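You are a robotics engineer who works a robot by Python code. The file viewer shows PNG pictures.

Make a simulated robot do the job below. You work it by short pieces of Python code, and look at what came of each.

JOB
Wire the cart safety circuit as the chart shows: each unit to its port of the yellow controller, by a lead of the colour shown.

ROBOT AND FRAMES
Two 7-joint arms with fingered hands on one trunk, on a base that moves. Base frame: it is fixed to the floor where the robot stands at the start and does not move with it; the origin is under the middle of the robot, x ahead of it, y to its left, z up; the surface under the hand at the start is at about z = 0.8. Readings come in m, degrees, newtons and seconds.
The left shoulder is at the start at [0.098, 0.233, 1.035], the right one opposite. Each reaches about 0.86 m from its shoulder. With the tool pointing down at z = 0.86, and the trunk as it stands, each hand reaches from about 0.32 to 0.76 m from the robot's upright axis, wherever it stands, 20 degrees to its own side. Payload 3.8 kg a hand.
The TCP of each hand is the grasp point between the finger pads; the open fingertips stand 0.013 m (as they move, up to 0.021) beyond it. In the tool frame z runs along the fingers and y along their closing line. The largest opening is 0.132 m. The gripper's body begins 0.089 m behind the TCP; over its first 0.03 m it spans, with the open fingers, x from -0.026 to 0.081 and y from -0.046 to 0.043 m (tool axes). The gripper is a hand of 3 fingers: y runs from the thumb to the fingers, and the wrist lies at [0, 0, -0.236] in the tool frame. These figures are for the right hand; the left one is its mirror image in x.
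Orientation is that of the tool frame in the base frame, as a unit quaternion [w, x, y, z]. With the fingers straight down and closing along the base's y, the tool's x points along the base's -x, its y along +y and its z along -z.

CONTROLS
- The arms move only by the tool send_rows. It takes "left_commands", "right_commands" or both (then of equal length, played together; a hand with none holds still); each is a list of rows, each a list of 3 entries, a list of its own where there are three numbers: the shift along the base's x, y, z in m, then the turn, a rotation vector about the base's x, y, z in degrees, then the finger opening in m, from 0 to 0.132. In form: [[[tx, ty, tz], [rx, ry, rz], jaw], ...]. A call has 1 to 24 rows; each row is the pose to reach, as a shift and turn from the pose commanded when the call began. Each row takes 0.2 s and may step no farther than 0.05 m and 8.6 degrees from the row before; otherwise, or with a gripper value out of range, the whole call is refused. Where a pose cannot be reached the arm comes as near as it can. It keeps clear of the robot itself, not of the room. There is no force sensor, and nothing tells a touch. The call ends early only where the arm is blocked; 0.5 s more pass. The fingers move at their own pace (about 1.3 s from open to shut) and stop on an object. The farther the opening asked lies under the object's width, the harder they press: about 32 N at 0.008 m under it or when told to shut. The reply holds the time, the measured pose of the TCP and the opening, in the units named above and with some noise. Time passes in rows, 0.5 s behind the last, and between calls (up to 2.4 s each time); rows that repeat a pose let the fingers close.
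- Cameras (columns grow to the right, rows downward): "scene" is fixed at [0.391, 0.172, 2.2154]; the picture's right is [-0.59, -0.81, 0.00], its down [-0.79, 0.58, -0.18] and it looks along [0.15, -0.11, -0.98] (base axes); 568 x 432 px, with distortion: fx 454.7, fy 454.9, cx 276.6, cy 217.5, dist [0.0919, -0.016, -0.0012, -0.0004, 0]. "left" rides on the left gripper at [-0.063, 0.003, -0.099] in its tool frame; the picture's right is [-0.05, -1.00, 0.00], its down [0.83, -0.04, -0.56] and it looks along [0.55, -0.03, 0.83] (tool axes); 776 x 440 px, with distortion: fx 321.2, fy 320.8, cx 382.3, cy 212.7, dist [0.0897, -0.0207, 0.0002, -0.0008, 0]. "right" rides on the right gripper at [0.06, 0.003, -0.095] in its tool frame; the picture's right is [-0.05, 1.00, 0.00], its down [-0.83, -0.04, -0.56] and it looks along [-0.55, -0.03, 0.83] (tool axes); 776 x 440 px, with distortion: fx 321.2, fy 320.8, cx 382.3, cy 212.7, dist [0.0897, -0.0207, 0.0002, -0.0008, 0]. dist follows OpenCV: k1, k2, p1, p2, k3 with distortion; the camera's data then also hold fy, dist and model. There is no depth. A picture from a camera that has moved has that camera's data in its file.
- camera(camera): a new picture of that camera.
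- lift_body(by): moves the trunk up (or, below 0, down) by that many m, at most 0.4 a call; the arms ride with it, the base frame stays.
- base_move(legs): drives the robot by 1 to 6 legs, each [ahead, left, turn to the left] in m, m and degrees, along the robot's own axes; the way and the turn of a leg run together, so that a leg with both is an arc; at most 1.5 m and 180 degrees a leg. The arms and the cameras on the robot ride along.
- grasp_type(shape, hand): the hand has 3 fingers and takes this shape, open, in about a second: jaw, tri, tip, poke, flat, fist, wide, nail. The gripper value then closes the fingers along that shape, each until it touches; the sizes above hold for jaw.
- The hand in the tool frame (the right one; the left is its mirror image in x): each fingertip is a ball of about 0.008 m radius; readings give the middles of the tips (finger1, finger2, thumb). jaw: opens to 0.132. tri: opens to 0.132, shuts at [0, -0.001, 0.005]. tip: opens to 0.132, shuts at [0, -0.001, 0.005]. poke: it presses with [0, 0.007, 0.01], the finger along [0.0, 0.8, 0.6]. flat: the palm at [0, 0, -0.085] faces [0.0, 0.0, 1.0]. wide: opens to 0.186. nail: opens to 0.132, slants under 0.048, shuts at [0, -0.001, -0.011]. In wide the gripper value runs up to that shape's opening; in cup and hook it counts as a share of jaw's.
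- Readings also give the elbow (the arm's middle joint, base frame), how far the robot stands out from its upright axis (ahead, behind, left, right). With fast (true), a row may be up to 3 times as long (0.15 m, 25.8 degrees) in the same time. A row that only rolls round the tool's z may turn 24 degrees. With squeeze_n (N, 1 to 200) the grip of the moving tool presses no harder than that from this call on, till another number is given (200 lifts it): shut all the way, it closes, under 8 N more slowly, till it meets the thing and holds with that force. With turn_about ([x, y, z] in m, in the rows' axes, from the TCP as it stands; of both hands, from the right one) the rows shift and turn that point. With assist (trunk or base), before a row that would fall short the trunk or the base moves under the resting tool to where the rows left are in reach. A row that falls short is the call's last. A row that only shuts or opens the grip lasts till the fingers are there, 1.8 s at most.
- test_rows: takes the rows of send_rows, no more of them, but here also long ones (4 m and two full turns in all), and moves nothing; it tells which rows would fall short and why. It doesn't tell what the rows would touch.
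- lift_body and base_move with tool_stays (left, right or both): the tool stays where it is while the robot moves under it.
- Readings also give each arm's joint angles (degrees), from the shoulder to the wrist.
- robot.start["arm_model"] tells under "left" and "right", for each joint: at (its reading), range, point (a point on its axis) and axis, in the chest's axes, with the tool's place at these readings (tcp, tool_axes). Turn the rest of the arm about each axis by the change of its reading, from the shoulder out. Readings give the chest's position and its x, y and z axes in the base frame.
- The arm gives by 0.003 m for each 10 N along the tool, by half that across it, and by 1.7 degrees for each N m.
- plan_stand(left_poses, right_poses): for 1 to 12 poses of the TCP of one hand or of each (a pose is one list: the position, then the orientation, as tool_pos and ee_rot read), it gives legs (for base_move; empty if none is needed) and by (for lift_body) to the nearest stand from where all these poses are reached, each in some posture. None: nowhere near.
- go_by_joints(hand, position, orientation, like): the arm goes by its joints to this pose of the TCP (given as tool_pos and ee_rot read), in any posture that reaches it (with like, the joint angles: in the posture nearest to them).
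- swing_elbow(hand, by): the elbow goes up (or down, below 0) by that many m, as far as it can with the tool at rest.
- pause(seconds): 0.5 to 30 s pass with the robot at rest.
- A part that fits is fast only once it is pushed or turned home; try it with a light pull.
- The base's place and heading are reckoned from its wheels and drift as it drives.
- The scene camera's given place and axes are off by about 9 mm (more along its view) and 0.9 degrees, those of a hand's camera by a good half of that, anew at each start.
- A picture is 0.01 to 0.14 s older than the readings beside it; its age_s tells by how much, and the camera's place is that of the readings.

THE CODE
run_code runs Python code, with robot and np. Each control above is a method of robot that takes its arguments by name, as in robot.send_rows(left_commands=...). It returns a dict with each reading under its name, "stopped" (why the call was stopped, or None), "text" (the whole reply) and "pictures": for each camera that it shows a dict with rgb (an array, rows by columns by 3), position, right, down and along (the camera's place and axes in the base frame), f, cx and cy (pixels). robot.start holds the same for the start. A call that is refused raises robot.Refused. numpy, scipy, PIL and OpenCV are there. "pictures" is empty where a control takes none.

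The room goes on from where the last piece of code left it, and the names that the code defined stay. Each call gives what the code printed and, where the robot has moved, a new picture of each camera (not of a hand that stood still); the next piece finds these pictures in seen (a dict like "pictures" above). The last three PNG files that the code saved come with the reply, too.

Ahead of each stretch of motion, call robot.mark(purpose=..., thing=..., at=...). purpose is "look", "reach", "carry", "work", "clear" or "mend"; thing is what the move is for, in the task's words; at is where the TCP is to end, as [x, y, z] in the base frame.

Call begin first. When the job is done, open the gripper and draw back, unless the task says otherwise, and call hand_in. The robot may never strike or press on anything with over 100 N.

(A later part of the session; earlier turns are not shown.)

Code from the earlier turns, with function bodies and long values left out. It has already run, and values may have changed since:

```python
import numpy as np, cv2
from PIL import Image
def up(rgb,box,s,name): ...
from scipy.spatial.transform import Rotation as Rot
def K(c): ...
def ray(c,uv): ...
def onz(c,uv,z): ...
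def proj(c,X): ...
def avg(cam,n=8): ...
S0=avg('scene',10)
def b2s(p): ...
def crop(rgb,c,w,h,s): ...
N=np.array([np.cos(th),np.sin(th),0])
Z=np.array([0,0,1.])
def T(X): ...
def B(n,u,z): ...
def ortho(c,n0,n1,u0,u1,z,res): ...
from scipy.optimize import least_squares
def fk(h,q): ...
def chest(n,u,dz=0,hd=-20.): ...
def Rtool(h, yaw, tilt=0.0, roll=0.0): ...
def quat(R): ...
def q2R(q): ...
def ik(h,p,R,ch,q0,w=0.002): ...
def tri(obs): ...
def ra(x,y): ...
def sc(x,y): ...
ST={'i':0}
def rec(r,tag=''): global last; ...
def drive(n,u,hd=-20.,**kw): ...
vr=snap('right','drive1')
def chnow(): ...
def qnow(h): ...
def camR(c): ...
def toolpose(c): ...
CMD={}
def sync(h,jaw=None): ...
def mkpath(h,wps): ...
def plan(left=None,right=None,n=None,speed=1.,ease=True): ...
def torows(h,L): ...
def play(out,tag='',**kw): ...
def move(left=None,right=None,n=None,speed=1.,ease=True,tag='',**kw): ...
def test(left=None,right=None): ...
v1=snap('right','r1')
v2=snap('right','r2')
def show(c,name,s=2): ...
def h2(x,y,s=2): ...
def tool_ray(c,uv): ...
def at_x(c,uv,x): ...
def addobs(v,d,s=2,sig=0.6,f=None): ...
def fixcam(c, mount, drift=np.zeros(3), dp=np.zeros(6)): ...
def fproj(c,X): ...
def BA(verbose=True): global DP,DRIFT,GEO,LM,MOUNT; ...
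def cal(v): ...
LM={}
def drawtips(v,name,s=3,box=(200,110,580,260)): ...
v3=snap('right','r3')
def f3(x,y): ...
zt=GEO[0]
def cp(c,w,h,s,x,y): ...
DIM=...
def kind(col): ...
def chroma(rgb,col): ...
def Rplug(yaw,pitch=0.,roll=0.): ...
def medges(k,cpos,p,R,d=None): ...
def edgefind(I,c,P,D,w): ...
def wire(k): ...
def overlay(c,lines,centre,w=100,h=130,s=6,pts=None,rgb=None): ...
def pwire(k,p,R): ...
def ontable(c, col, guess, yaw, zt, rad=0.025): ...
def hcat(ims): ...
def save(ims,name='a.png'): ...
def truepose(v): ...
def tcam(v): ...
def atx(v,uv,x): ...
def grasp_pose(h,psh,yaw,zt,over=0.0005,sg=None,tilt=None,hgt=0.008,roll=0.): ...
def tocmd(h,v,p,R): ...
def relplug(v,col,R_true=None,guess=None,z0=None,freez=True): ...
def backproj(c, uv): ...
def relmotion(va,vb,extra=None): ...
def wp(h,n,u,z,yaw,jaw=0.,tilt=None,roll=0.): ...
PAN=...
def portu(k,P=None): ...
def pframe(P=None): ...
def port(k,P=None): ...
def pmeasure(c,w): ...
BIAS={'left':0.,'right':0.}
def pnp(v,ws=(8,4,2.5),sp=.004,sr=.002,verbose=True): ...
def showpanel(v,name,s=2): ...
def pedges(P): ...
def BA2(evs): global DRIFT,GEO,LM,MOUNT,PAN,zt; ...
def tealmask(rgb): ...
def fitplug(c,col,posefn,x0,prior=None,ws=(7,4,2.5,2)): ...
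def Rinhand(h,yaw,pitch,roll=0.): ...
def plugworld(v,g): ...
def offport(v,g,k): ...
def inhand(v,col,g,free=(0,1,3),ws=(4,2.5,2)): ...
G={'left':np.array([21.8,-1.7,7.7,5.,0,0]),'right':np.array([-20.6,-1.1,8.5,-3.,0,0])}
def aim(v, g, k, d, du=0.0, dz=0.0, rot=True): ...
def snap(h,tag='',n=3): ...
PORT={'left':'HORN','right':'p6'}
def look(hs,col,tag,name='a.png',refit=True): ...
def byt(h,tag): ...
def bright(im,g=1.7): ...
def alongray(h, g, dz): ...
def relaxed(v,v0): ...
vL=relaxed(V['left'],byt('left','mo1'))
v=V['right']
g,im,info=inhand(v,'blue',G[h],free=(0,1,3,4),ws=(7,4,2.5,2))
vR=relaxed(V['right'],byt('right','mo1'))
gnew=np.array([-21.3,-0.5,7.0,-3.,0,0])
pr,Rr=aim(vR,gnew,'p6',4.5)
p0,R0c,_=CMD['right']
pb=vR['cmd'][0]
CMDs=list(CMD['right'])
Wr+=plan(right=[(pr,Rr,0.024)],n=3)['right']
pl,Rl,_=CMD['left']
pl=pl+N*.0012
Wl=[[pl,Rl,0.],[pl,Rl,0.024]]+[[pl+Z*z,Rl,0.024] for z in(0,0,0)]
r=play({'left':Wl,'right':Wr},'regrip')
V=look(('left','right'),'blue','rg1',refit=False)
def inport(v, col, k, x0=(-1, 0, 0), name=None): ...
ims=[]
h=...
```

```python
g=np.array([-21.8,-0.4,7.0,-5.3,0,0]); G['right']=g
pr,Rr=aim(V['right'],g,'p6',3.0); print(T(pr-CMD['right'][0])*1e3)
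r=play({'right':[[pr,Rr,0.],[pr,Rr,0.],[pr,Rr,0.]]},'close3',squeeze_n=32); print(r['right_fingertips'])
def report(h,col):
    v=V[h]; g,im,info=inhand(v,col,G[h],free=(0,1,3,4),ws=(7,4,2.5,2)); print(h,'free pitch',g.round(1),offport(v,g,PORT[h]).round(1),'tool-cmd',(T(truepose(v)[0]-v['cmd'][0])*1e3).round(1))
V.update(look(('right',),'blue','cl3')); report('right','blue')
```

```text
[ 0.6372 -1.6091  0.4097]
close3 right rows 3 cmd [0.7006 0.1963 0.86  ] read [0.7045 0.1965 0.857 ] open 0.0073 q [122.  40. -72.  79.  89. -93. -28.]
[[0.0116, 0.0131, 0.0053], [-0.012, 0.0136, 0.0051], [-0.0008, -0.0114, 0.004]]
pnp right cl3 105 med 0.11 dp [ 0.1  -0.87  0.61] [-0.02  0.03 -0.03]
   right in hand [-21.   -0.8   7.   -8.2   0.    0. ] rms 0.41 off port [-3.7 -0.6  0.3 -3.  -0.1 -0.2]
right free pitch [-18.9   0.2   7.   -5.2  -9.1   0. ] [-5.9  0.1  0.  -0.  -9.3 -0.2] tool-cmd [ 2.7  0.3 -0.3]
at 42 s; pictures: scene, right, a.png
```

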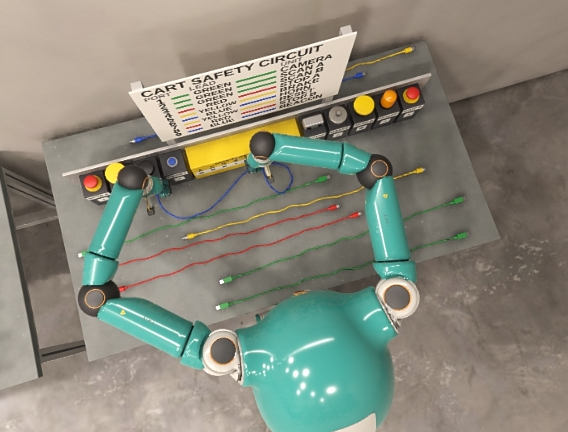

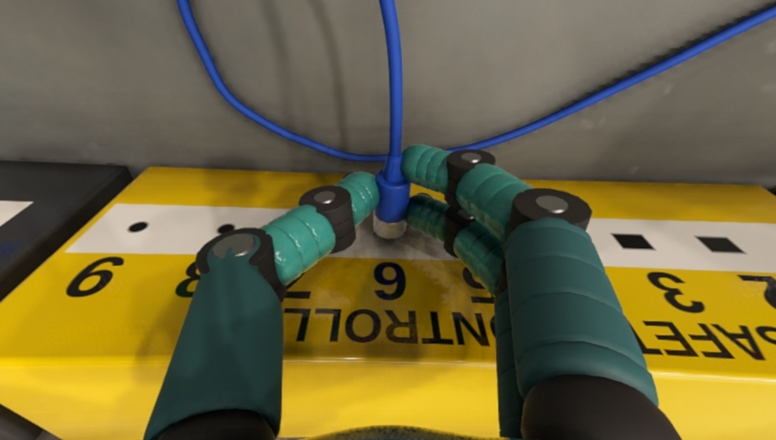

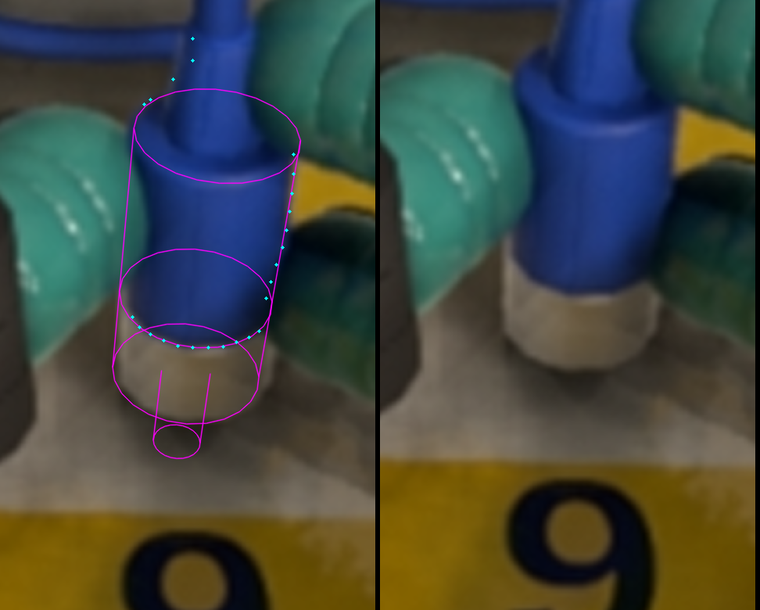

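```python
robot.mark(purpose='work',thing='press the blue plug home in port 6',at=(port('p6')-N*.021).tolist())
G['right']=np.array([-21.,0.1,7.,-5.5,0,0])
f=pframe()[1][:,0]
r=move(right=[(CMD['right'][0]+f*.0075,CMD['right'][1],0.)],n=3,tag='push3'); print(r['right_fingertips'])
V.update(look(('right',),'blue','pu3',refit=False)); report('right','blue')
```

```text
push3 right rows 3 cmd [0.7081 0.1961 0.86  ] read [0.7071 0.196  0.8581] open 0.0083 q [122.  40. -72.  78.  89. -93. -30.]
[[0.0116, 0.0131, 0.0053], [-0.012, 0.0136, 0.0051], [-0.0003, -0.0098, 0.0021]]
pnp right pu3 106 med 0.11 dp [-0.13 -0.94  0.46] [ 0.05  0.04 -0.1 ]
   right in hand [-21.   -0.1   7.   -7.6   0.    0. ] rms 0.30 off port [-0.  -0.1  0.2 -2.4 -0.4 -0.3]
right free pitch [-18.    0.4   7.   -5.6 -12.4   0. ] [ -3.1   0.1  -0.1  -0.5 -12.8  -0.3] tool-cmd [-1.   0.2 -0.2]
at 43 s; pictures: scene, right, a.png
```

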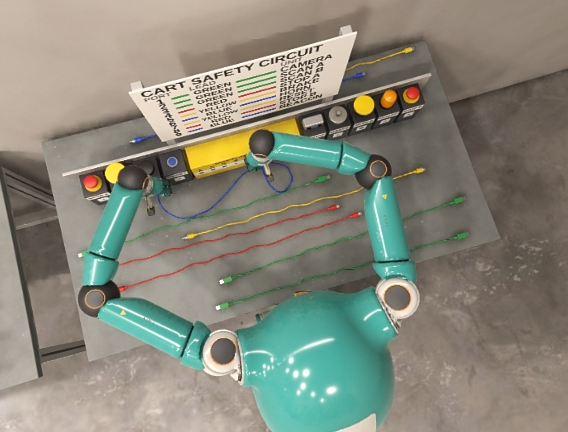

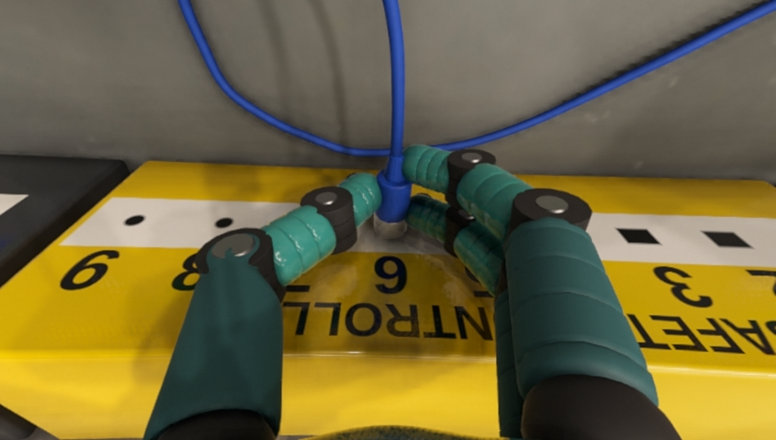

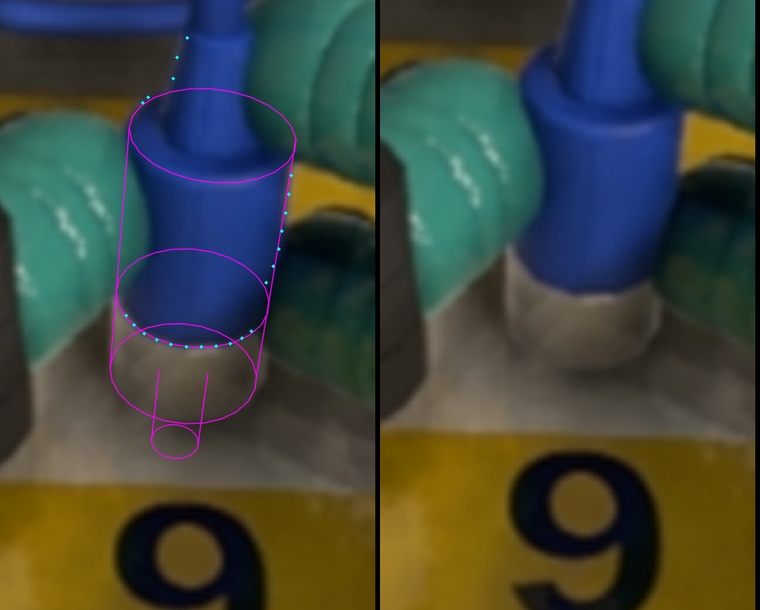

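```python
r=move(right=[(CMD['right'][0]-f*.0053,CMD['right'][1],0.)],n=2,tag='pull3'); print(r['right_fingertips'])
V.update(look(('right',),'blue','pl3',refit=False)); report('right','blue')
S1=avg('scene',4)
def topview(name='b.png',S=None):
    S=S or avg('scene',4); S.update(hand='scene',stand=0,dp=S0['dp']); o=ortho(cal(S),0.25,1.05,-0.5,0.95,zt+.004,0.001)
    for u in np.arange(-0.4,0.91,0.1):
        x=int(round((0.95-u)/0.001)); cv2.line(o,(x,0),(x,12),(255,255,255),1); cv2.putText(o,'%.1f'%u,(x-12,26),0,0.45,(255,255,255))
    for n in np.arange(0.3,1.01,0.1):
        y=int(round((1.05-n)/0.001)); cv2.line(o,(0,y),(12,y),(255,255,255),1); cv2.putText(o,'%.1f'%n,(14,y+4),0,0.45,(255,255,255))
    Image.fromarray(o).save(name); return S
S1=topview()
```

```text
pull3 right rows 2 cmd [0.7028 0.1962 0.86  ] read [0.7072 0.1956 0.858 ] open 0.0083 q [122.  40. -72.  79.  89. -93. -29.]
[[0.0116, 0.0131, 0.0053], [-0.012, 0.0136, 0.0051], [-0.0003, -0.0098, 0.0021]]
pnp right pl3 105 med 0.12 dp [-0.3   0.55  0.25] [ 0.02  0.05 -0.1 ]
   right in hand [-21.5   0.5   7.   -6.2   0.    0. ] rms 0.28 off port [ 0.5  0.1  0.4 -1.  -0.1 -0.2]
right free pitch [-18.2   0.9   7.   -4.6 -13.3   0. ] [ -2.8   0.1   0.1   0.5 -13.4  -0.2] tool-cmd [ 4.4 -0.4 -0.2]
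at 44 s; pictures: scene, a.png, b.png
```

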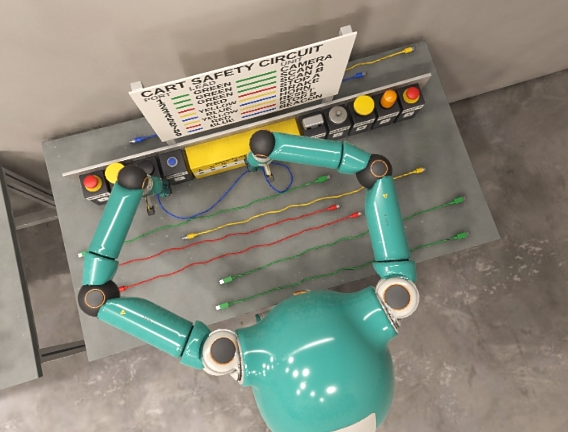

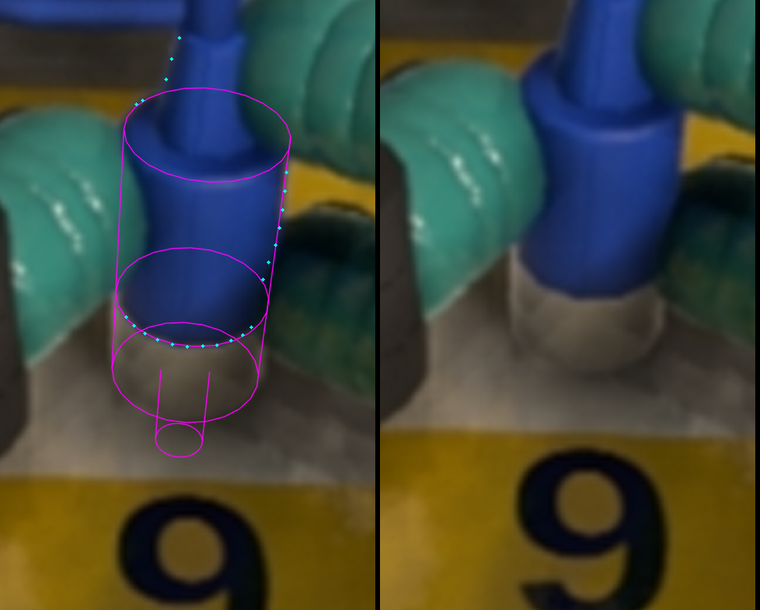

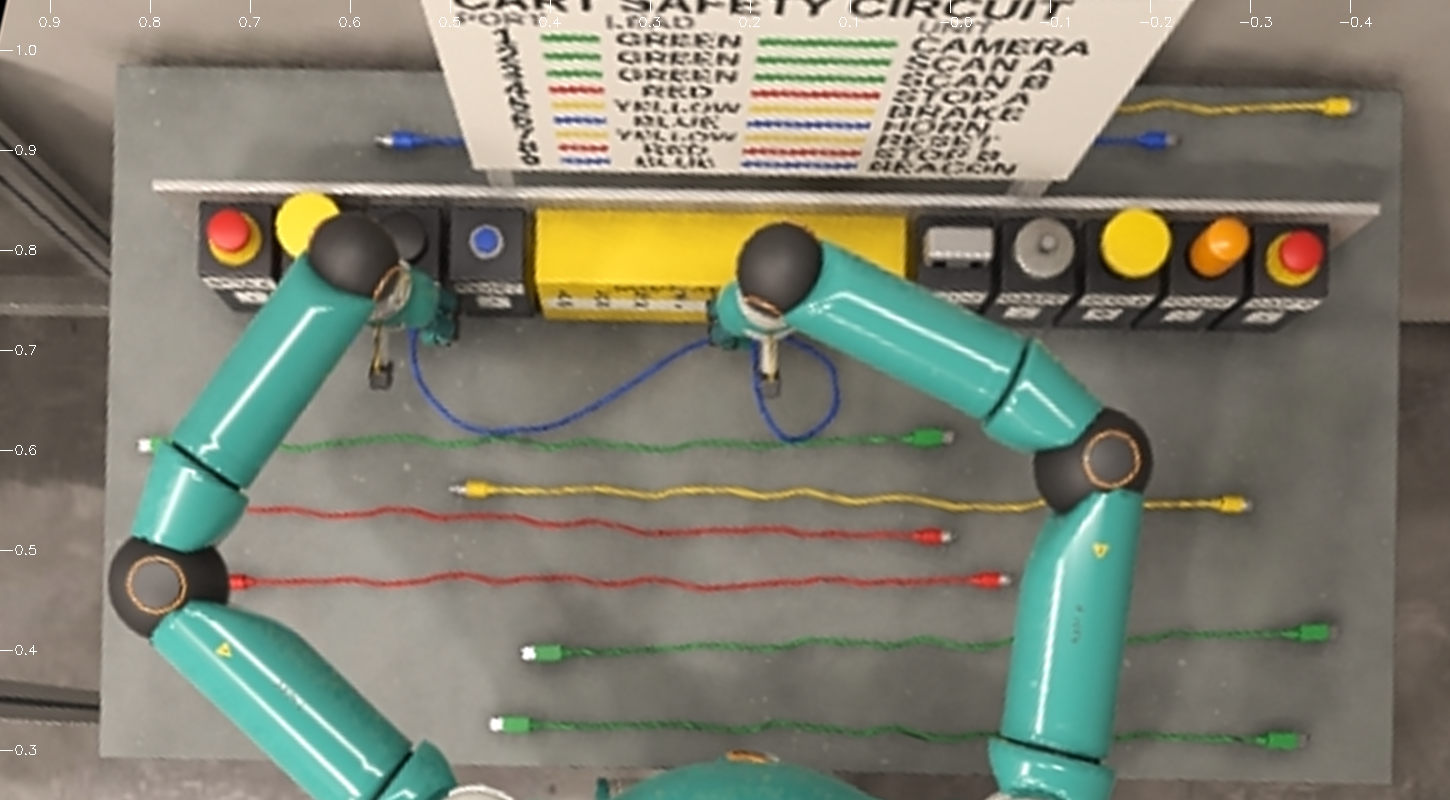

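```python
robot.mark(purpose='clear',thing='blue lead',at=B(.62,.0,.93).tolist())
p,R,_=CMD['right']; r=play({'right':[[p+f*.0015,R,0.022]]},'open3')
v=snap('right','op3'); pnp(v); V['right']=v
def fitdims(v,col,k,keys,d0=-0.3):
    c=cal(v); o,Rp=pframe(); kd=kind(col); I=chroma(c['rgb'],col); d=dict(DIM[kd]); x=np.r_[[d[a]*1e3 for a in keys],0,0]
    for w in(3,2):
        def mod(x):
            dd=dict(d); dd.update({a:b*1e-3 for a,b in zip(keys,x)}); return medges(kd,c['position'],port(k)+Rp@[d0*1e-3,x[-2]*1e-3,0],Rp@Rot.from_euler('z',x[-1],degrees=True).as_matrix(),dd)
        E,n,g=edgefind(I,c,*mod(x),w); wt=np.clip(g/np.percentile(g,60),0,1)
        s=least_squares(lambda x:((fproj(c,mod(x)[0])-E)*n).sum(1)*wt/.35,x,loss='cauchy'); x=s.x
    return x.round(2),np.median(abs(s.fun))*.35
print('left',fitdims(V['left'],'blue','HORN',['r','x0','x1'])); print('right',fitdims(V['right'],'blue','p6',['r','x0','x1']))
ims=[]
for h,k in(('left','HORN'),('right','p6')):
    c=cal(V[h]); o,Rp=pframe(); ims.append(overlay(c,pwire('rca',port(k)-Rp[:,0]*.0003,Rp),fproj(c,port(k)-Rp[:,0]*.016)[0],w=70,h=120,s=8,rgb=bright(c['rgb'],1.5)))
save(ims,'a.png')
save([crop(v1['rgb'],(522,102),70,60,8),crop(v3['rgb'],(32,282),70,70,8),crop(vr['rgb'],(676,40),70,50,8)],'b.png')
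```

```text
open3 right rows 1 cmd [0.7043 0.1962 0.86  ] read [0.7071 0.1958 0.8579] open 0.0164 q [122.  40. -72.  78.  89. -93. -29.]
pnp right op3 106 med 0.11 dp [-0.4   0.57  0.18] [ 0.04  0.01 -0.09]
left (array([  7.26, -28.02,  -9.87,  -0.2 ,  -0.44]), np.float64(0.07727076111455732))
right (array([  7.26, -27.19,  -8.7 ,   0.27,   0.48]), np.float64(0.2131256452826426))
at 44 s; pictures: scene, right, a.png, b.png
```

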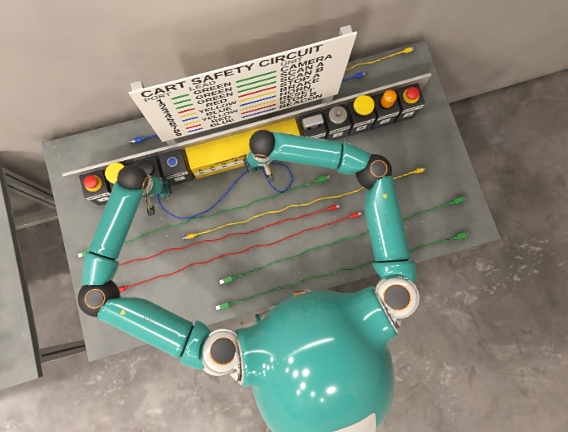

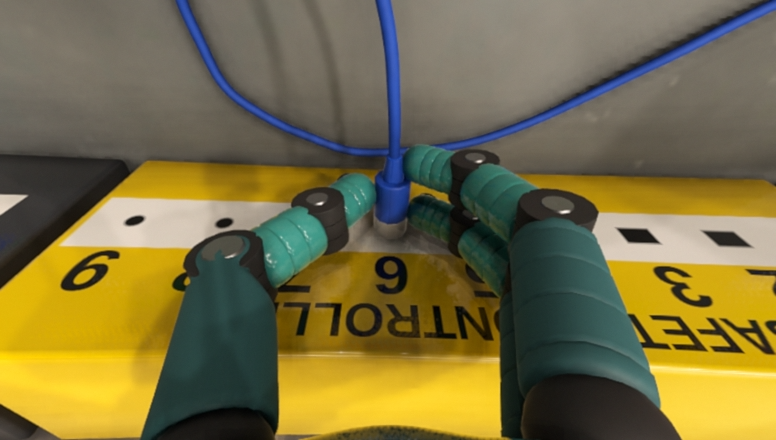

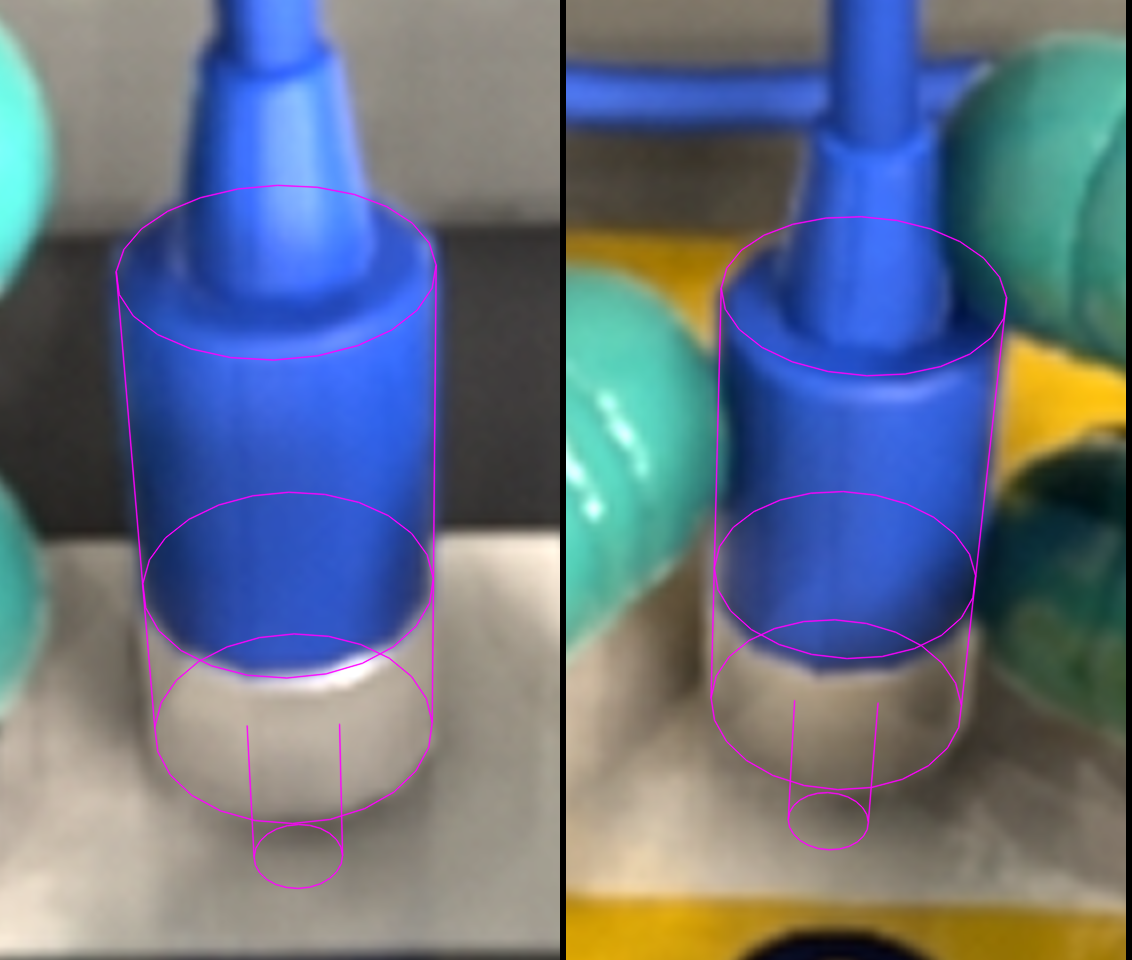

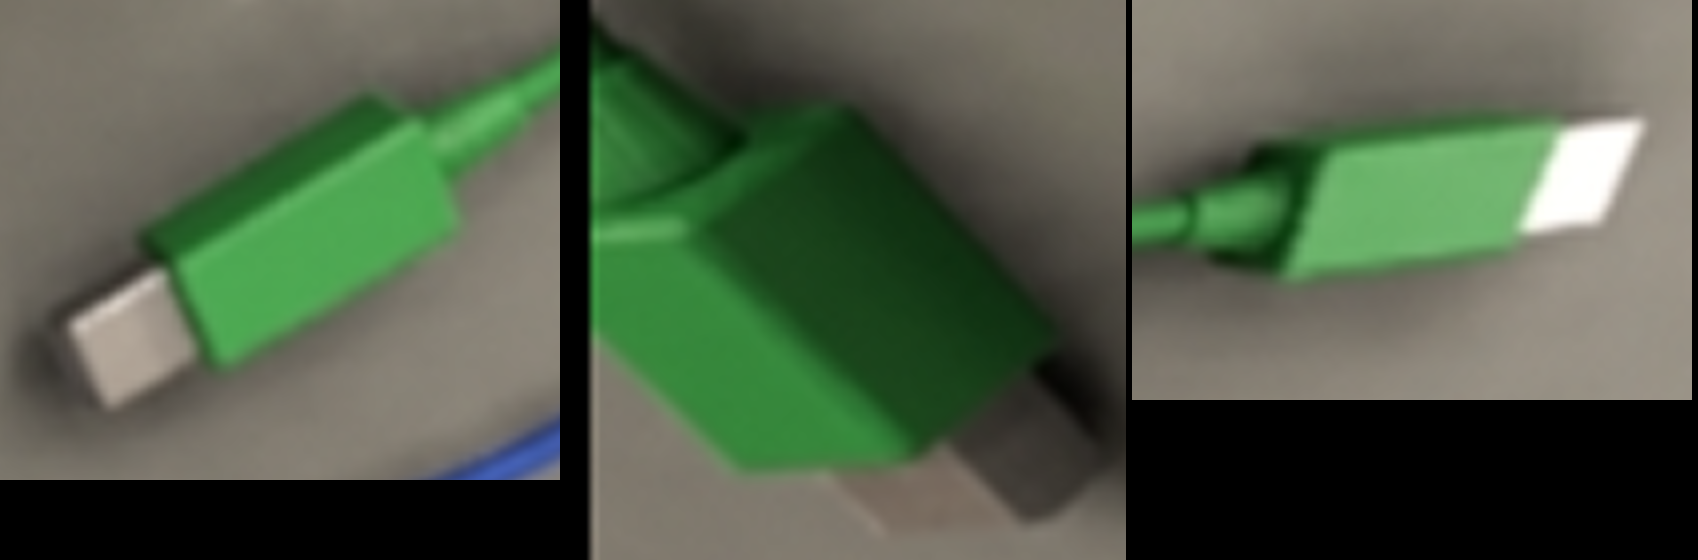

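```python
vv=snap('left','chk',12); pnp(vv)
def enh(im):
    g=im.astype(float); lo,hi=np.percentile(g,[3,98]); return np.clip((g-lo)/(hi-lo)*255,0,255).astype(np.uint8)
Image.fromarray(np.vstack([np.hstack([enh(crop(v['rgb'],(385,238),48,48,10)) for v in(byt('left','mo1'),byt('left','pu1'),vv)]),np.hstack([enh(crop(v['rgb'],(389,228),48,48,10)) for v in(byt('right','mo1'),byt('right','pu3'),byt('right','op3'))])])).save('a.png')
```

```text
pnp left chk 125 med 0.11 dp [-0.14 -0.29  0.2 ] [-0.15  0.07 -0.02]
at 44 s; pictures: a.png
```

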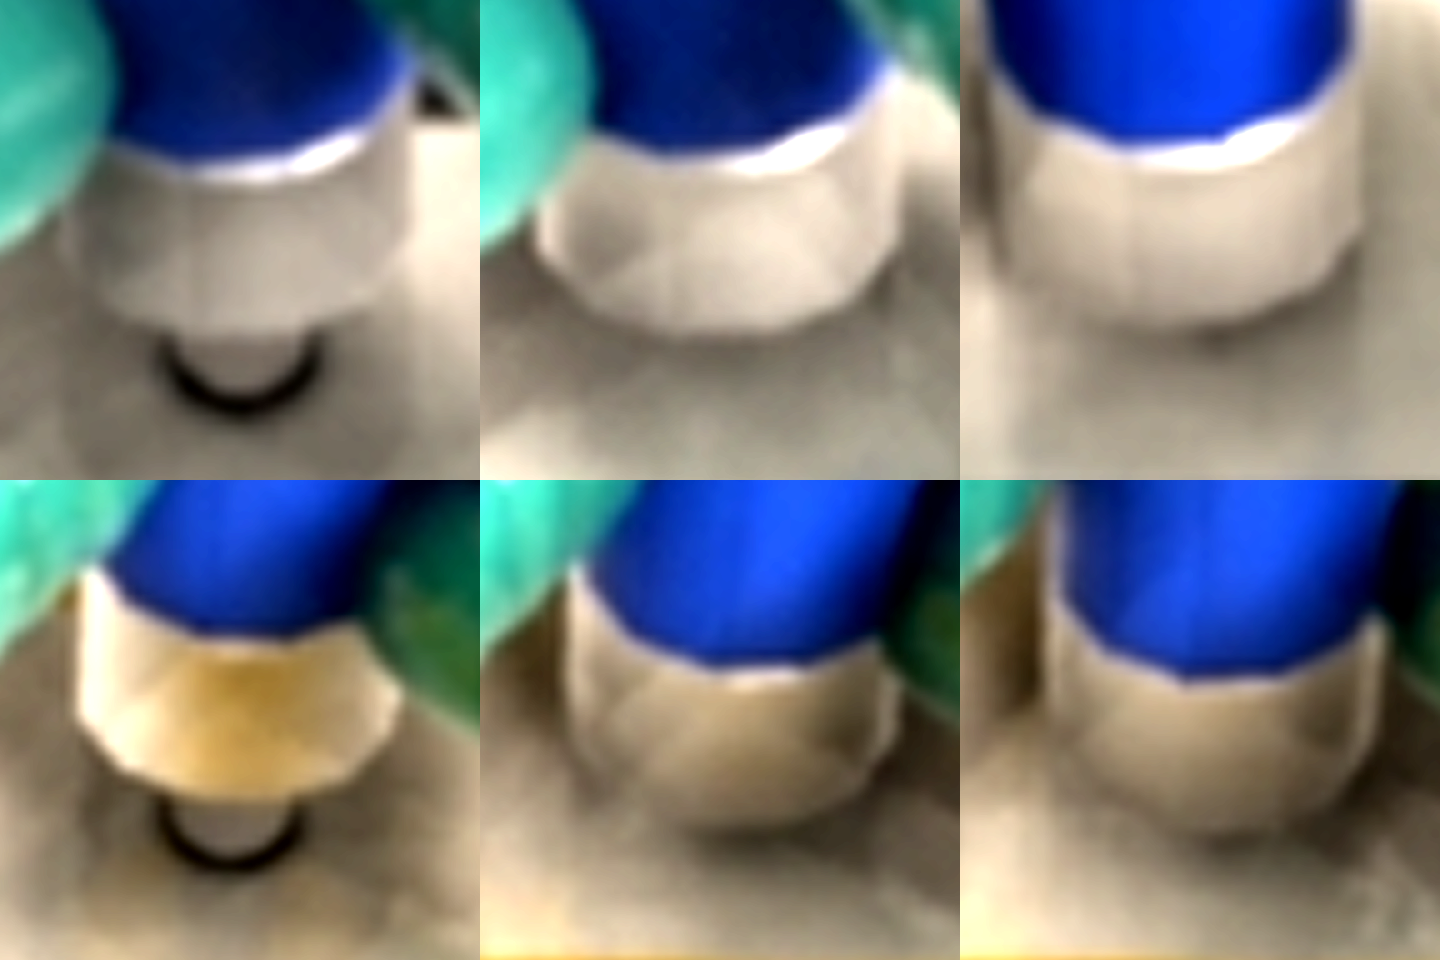

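```python
robot.mark(purpose='work',thing='press the blue plug home in HORN',at=(port('HORN')-N*.022).tolist())
V['left']=vv; G['left']=np.array([22.,-0.3,7.,4.8,0,0])
p,R=aim(vv,G['left'],'HORN',0.6,rot=False); print(T(p-CMD['left'][0])*1e3)
r=play({'left':[[p,R,0.],[p,R,0.],[p,R,0.],[p+f*.002,R,0.],[p+f*.0042,R,0.]]},'push4',squeeze_n=32); print(r['left_fingertips'])
V.update(look(('left',),'blue','pu4')); report('left','blue')
```

```text
[-0.3034 -0.4224 -1.9754]
push4 left rows 5 cmd [0.7162 0.5312 0.8579] read [0.7145 0.5314 0.858 ] open 0.01 q [114.  78. -74.  87.  96. -87. -60.]
[[-0.0123, 0.01, 0.0045], [0.0119, 0.0117, 0.0049], [0.0005, -0.0115, 0.0032]]
pnp left pu4 107 med 0.09 dp [-1.32  0.31  0.36] [-0.13  0.02  0.01]
   left in hand [20.3 -0.7  7.   4.9  0.   0. ] rms 0.40 off port [-0.1 -0.1 -0.7  0.  -0.4 -0. ]
left free pitch [19.6 -0.6  7.   4.9 -2.8  0. ] [-0.8 -0.1 -0.7 -0.  -3.2 -0. ] tool-cmd [-1.7 -0.7  1.2]
at 46 s; pictures: scene, right, left, a.png
```

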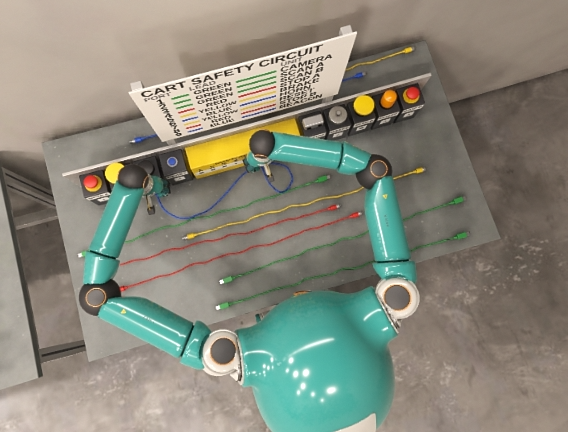

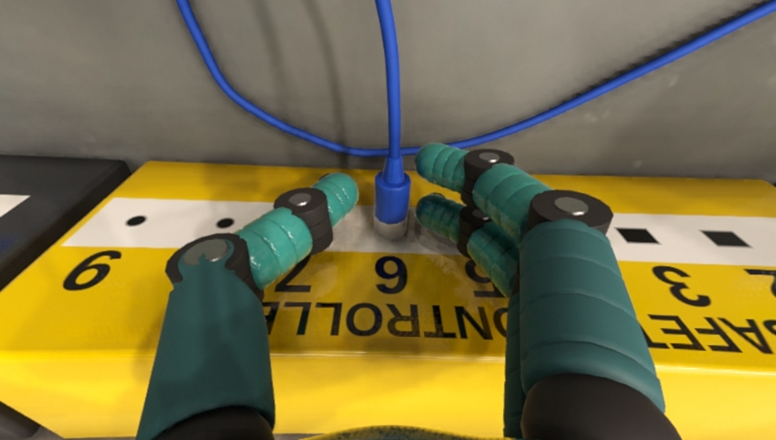

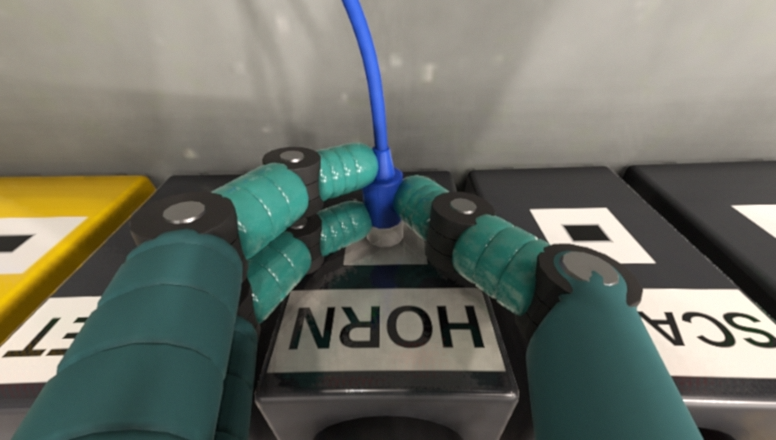

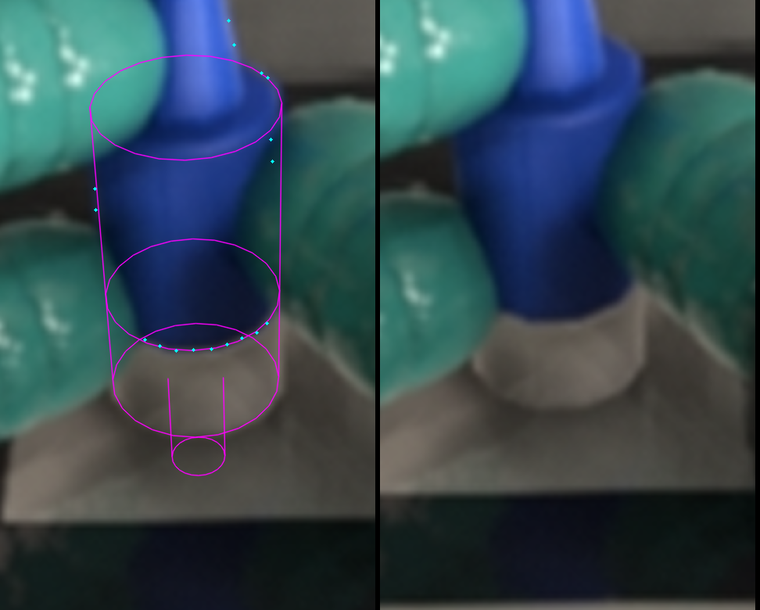

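```python
r=move(left=[(CMD['left'][0]+f*.003,CMD['left'][1],0.)],n=2,tag='push5'); print(r['left_fingertips'])
V.update(look(('left',),'blue','pu5')); report('left','blue')
```

```text
push5 left rows 2 cmd [0.7192 0.5311 0.8579] read [0.7153 0.5317 0.8578] open 0.01 q [114.  78. -74.  87.  96. -87. -60.]
[[-0.0123, 0.01, 0.0045], [0.0122, 0.014, 0.0047], [0.0005, -0.0115, 0.0032]]
pnp left pu5 106 med 0.10 dp [-0.    1.19 -0.65] [-0.08 -0.03  0.02]
   left in hand [20.1 -0.8  7.   5.1  0.   0. ] rms 0.42 off port [ 0.2 -0.1 -0.8  0.2 -0.6 -0. ]
left free pitch [ 17.   -0.8   7.    5.4 -12.2   0. ] [ -2.9   0.2  -1.1   0.5 -12.9  -0. ] tool-cmd [-4.2 -0.7  1.2]
at 47 s; pictures: scene, a.png
```

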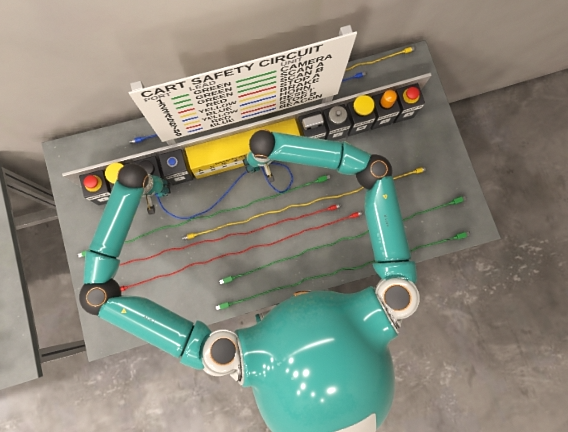

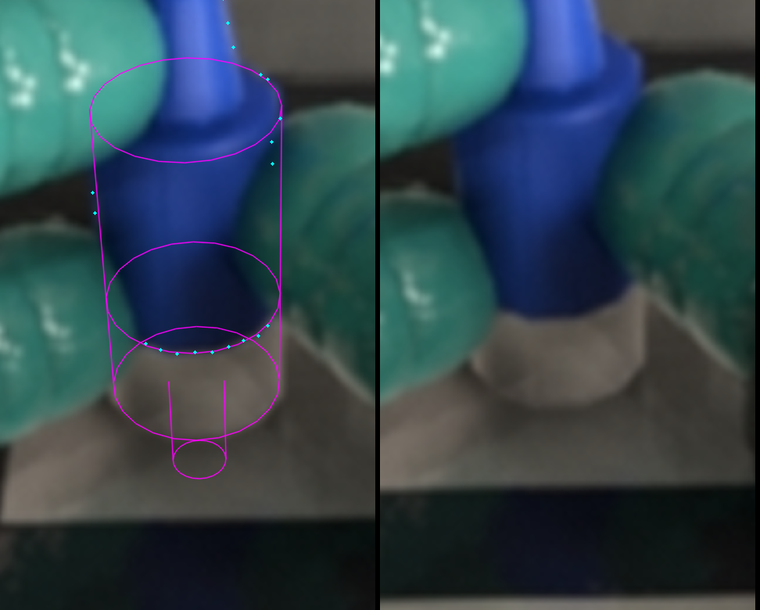

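```python
OFF={'left':B(-.0006,-.0008,.0012),'right':B(.0026,0,0)}
O1=B(0.12,0.22,0)
def drift(): return DRIFT.get(ST['i'],np.zeros(3))
def toodo(p,R):
    dr=drift(); Rz=Rot.from_rotvec([0,0,dr[2]]).as_matrix(); return O1+Rz.T@(p-[dr[0],dr[1],0]-O1),Rz.T@R
def tomap(p,R,dr=None):
    dr=drift() if dr is None else dr; Rz=Rot.from_rotvec([0,0,dr[2]]).as_matrix(); return O1+Rz@(p-O1)+[dr[0],dr[1],0],Rz@R
def wp(h,n,u,z,yaw,jaw=0.,tilt=3.,roll=0.):
    p,R=toodo(B(n,u,z),Rtool(h,yaw,tilt,roll)); return (p-OFF[h],R,jaw)
def here(h): return T(tomap(CMD[h][0]+OFF[h],CMD[h][1])[0])
def drive(n,u,hd=-21.,**kw):
    x,y,a=last['robot x, y, heading']; tg,_=toodo(B(n,u,0),np.eye(3)); hd=hd-np.degrees(drift()[2]); d=tg[:2]-[x,y]; t=np.radians(hd-a); m=np.radians(a)+t/2
    k=1 if abs(t)<1e-3 else (t/2)/np.sin(t/2)
    leg=[float(k*(d[0]*np.cos(m)+d[1]*np.sin(m))),float(k*(-d[0]*np.sin(m)+d[1]*np.cos(m))),float(hd-a)]
    DRIFT[ST['i']+1]=drift().copy(); ST['i']+=1
    r=rec(robot.base_move(legs=[leg],**kw),'drive'); x,y,a=r['robot x, y, heading']; print('base',T(tomap(np.array([x,y,0]),np.eye(3))[0])[:2],a)
    for h in CMD:
        sync(h); CMD[h][0]=(CMD[h][0]+np.array(r[h+'_tool_pos'])+[0,0,.0015])/2; OFF[h]=np.zeros(3)
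    return r
def relocalize(vs,ws=(16,9,5,3)):
    s_=vs[0]['stand']; X,_=pedges(PAN); d0=DRIFT[s_].copy(); x=np.zeros(3+3*len(vs))
    for w in ws:
        cs=lambda x:[fixcam(v,MOUNT[v['hand']],d0+x[:3]*1e-3,np.r_[x[3+3*i:6+3*i]*1e-3,0,0,0]) for i,v in enumerate(vs)]
        ms=[pmeasure(c,w) for c in cs(x)]
        def f_(x): return np.concatenate([(((fproj(c,X[m[0]])-m[1])*m[2]).sum(1)+BIAS[v['hand']])/.5 for c,m,v in zip(cs(x),ms,vs) if len(m[0])]+[x[:3]/[8,8,8],x[3:]/1.2])
        s=least_squares(f_,x,loss='soft_l1' if w>3 else 'cauchy'); x=s.x
    DRIFT[s_]=d0+x[:3]*1e-3
    for i,v in enumerate(vs): v['dp']=np.r_[x[3+3*i:6+3*i]*1e-3,0,0,0]
    print('drift',x.round(1),[len(m[0]) for m in ms],'med %.2f'%(np.median(abs(s.fun))*.5))
robot.mark(purpose='clear',thing='blue lead',at=B(.66,.53,.91).tolist())
p,R,_=CMD['left']; pn=p-f*.0042
r=play({'left':[[pn,R,0.],[pn,R,0.024]]},'open4')
robot.mark(purpose='reach',thing='both plugs of the first green lead',at=LM['g1R'].tolist())
du=0.105
wl=[wp('left',.705,.53,.895,-5,.028,6),wp('left',.65,.58,.92,40,.034),wp('left',.603,.755-du,.885,90,.034)]
wr=[wp('right',.70,.197,.895,5,.028,6),wp('right',.655,.10,.92,-40,.034),wp('right',.612,.055-du,.885,-90,.034)]
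r=move(left=wl,right=wr,tag='to g1')
r=drive(.12,.32)
vl_=snap('left','g1a'); vr_=snap('right','g1a'); relocalize([vl_,vr_])
save([crop(v['rgb'],(388,190),120,150,6) for v in(vl_,vr_)])
```

```text
open4 left rows 2 cmd [0.715  0.5312 0.8579] read [0.7153 0.5313 0.8593] open 0.0247 q [114.  78. -74.  88.  96. -87. -60.]
to g1 left rows 15 cmd [0.6036 0.6508 0.8838] read [0.6055 0.6499 0.8827] open 0.0327 q [112. 101. -75. 101. 101. -92.  27.]
to g1 right rows 15 cmd [ 0.6094 -0.05    0.885 ] read [ 0.6131 -0.0493  0.8825] open 0.0332 q [115.  82. -70. 108. 101. -96.  54.]
base [0.116  0.3202] -21.1
drift [-0.1  0.9 -1.4 -0.   0.  -0.  -0.   0.   1.1] [0, 80] med 0.14
at 53 s; pictures: scene, right, left, a.png
```

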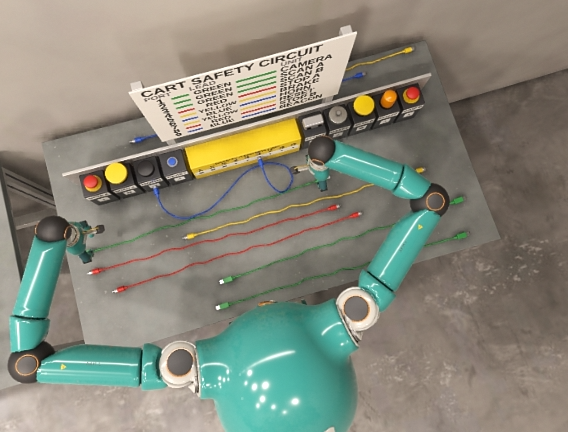

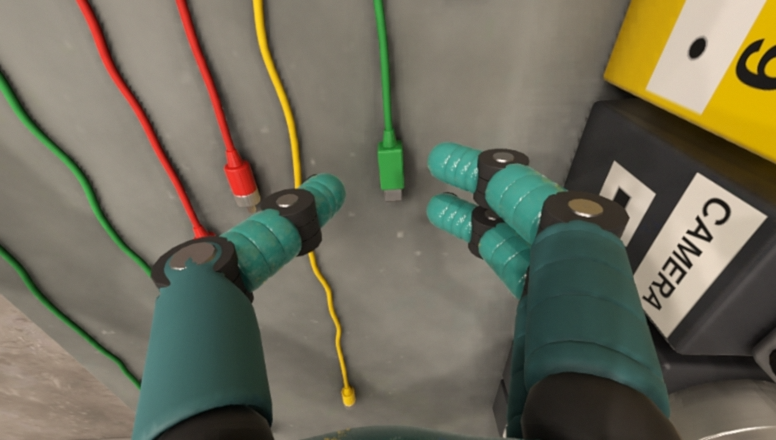

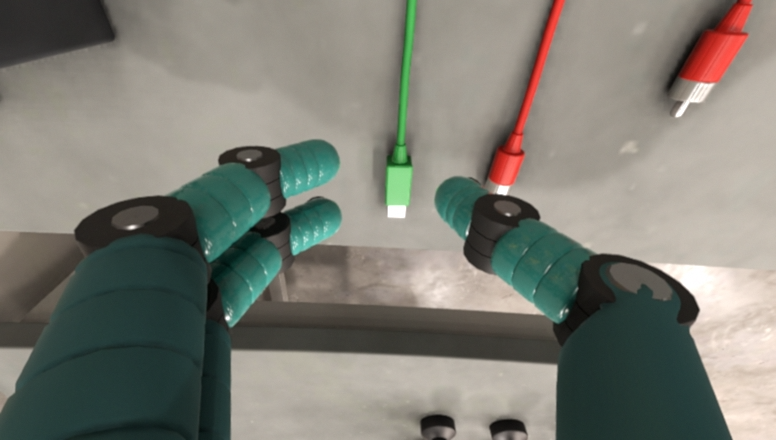

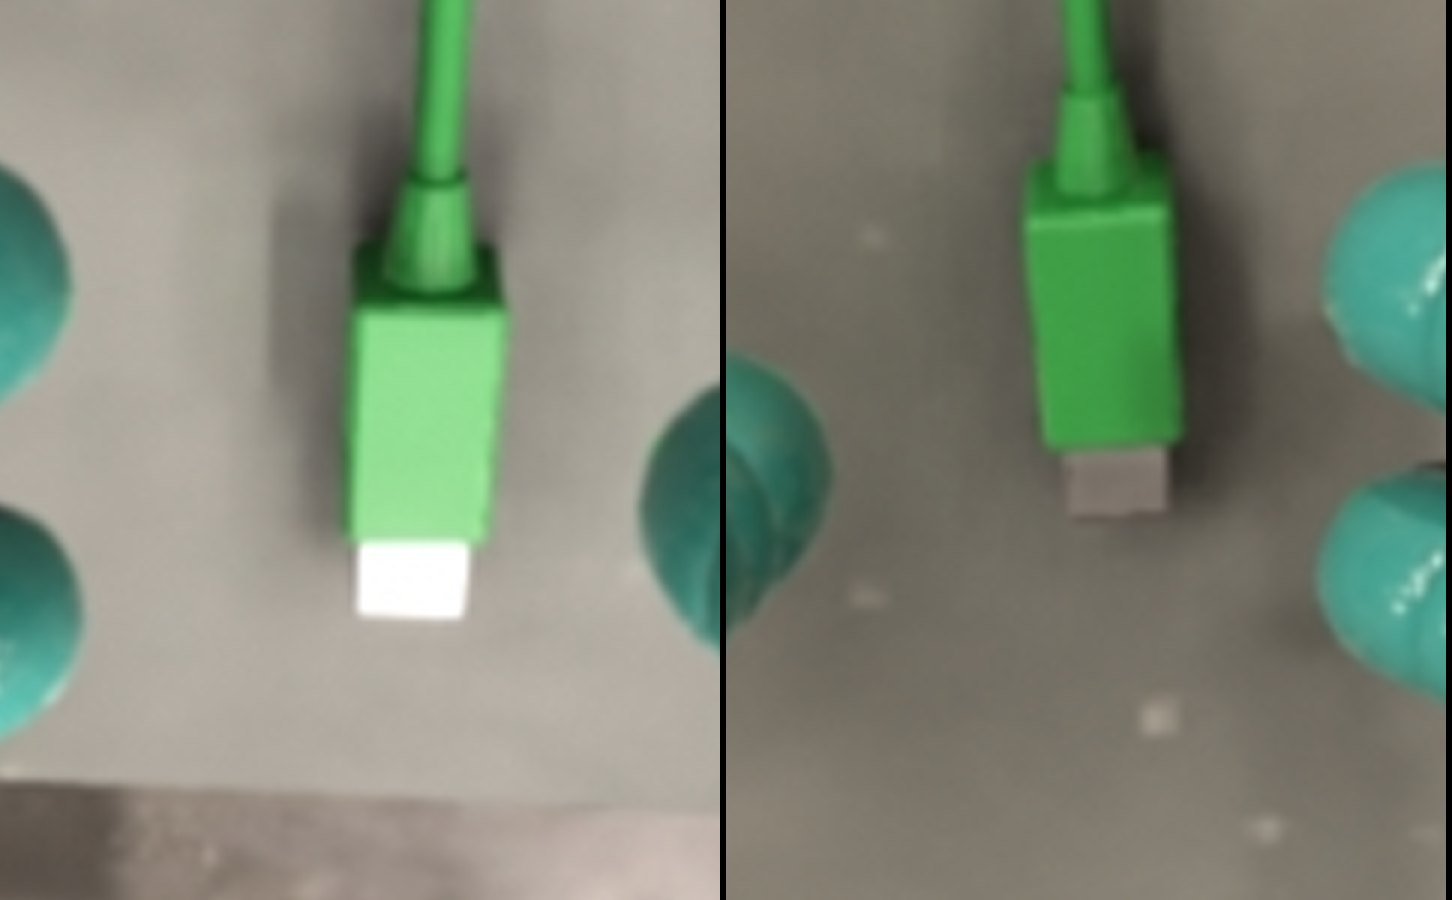

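```python
DIM['rca']['r']=.00725
sets={'g1R':[vr_,v1],'g2R':[v1,v2,v3],'g1L':[vl_]}
init={}
for k,vs in sets.items():
    p,y,info,im=ontable(cal(vs[0]),'green',LM[k],-90 if k[-1]=='R' else 90,zt); init[k]=[*(T(p)[:2]*1e3),y]; print(k,init[k])
x=np.r_[7.5,7.,26.,0,np.ravel(list(init.values()))]
def mod(x,i,c):
    d=dict(DIM['box']); d.update(w=x[0]*1e-3,h=x[1]*1e-3,x0=-x[2]*1e-3); a=x[4+3*i:7+3*i]
    return medges('box',c['position'],B(a[0]*1e-3,a[1]*1e-3,zt+(x[1]+x[3])*1e-3),Rplug(a[2]),d)
for w in(5,3,2):
    ms=[]
    for i,(k,vs) in enumerate(sets.items()):
        for v in vs:
            c=cal(v); P,D=mod(x,i,c); E,n,g=edgefind(chroma(c['rgb'],'green'),c,P,D,w); ms.append((i,c,E,n,np.clip(g/np.percentile(g,60),0,1)*(E[:,0]>4)))
    def f_(x): return np.concatenate([((fproj(c,mod(x,i,c)[0])-E)*n).sum(1)*wt/.35 for i,c,E,n,wt in ms]+[[x[3]/1.]])
    s=least_squares(f_,x,loss='cauchy'); x=s.x
print(x.round(2),np.median(abs(s.fun))*.35)
DIM['box'].update(w=x[0]*1e-3,h=x[1]*1e-3,x0=-x[2]*1e-3,pin=.011,nw=.006,nh=.004)
ims=[]
for i,c,E,n,wt in ms:
    a=x[4+3*i:7+3*i]; p=B(a[0]*1e-3,a[1]*1e-3,zt+(x[1]+x[3])*1e-3); R=Rplug(a[2]); ims.append(overlay(c,pwire('box',p,R),fproj(c,p-R[:,0]*.008)[0],w=70,h=80,s=7,rgb=bright(c['rgb'],1.3)))
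Image.fromarray(np.vstack([hcat(ims[:3]),hcat(ims[3:])])).save('a.png')
```

```text
g1R [np.float64(611.7703103432049), np.float64(10.758270234425604), np.float64(-89.25233151523778)]
g2R [np.float64(418.1062004550701), np.float64(-369.9501189194198), np.float64(-90.03608165253135)]
g1L [np.float64(605.4852327874141), np.float64(795.7159447364667), np.float64(91.27290564379649)]
[   7.23    6.81   26.71   -0.49  611.68   10.22  -89.35  418.55 -371.17  -88.52  605.69  796.33   90.33] 0.14925219463602088
at 53 s; pictures: a.png
```

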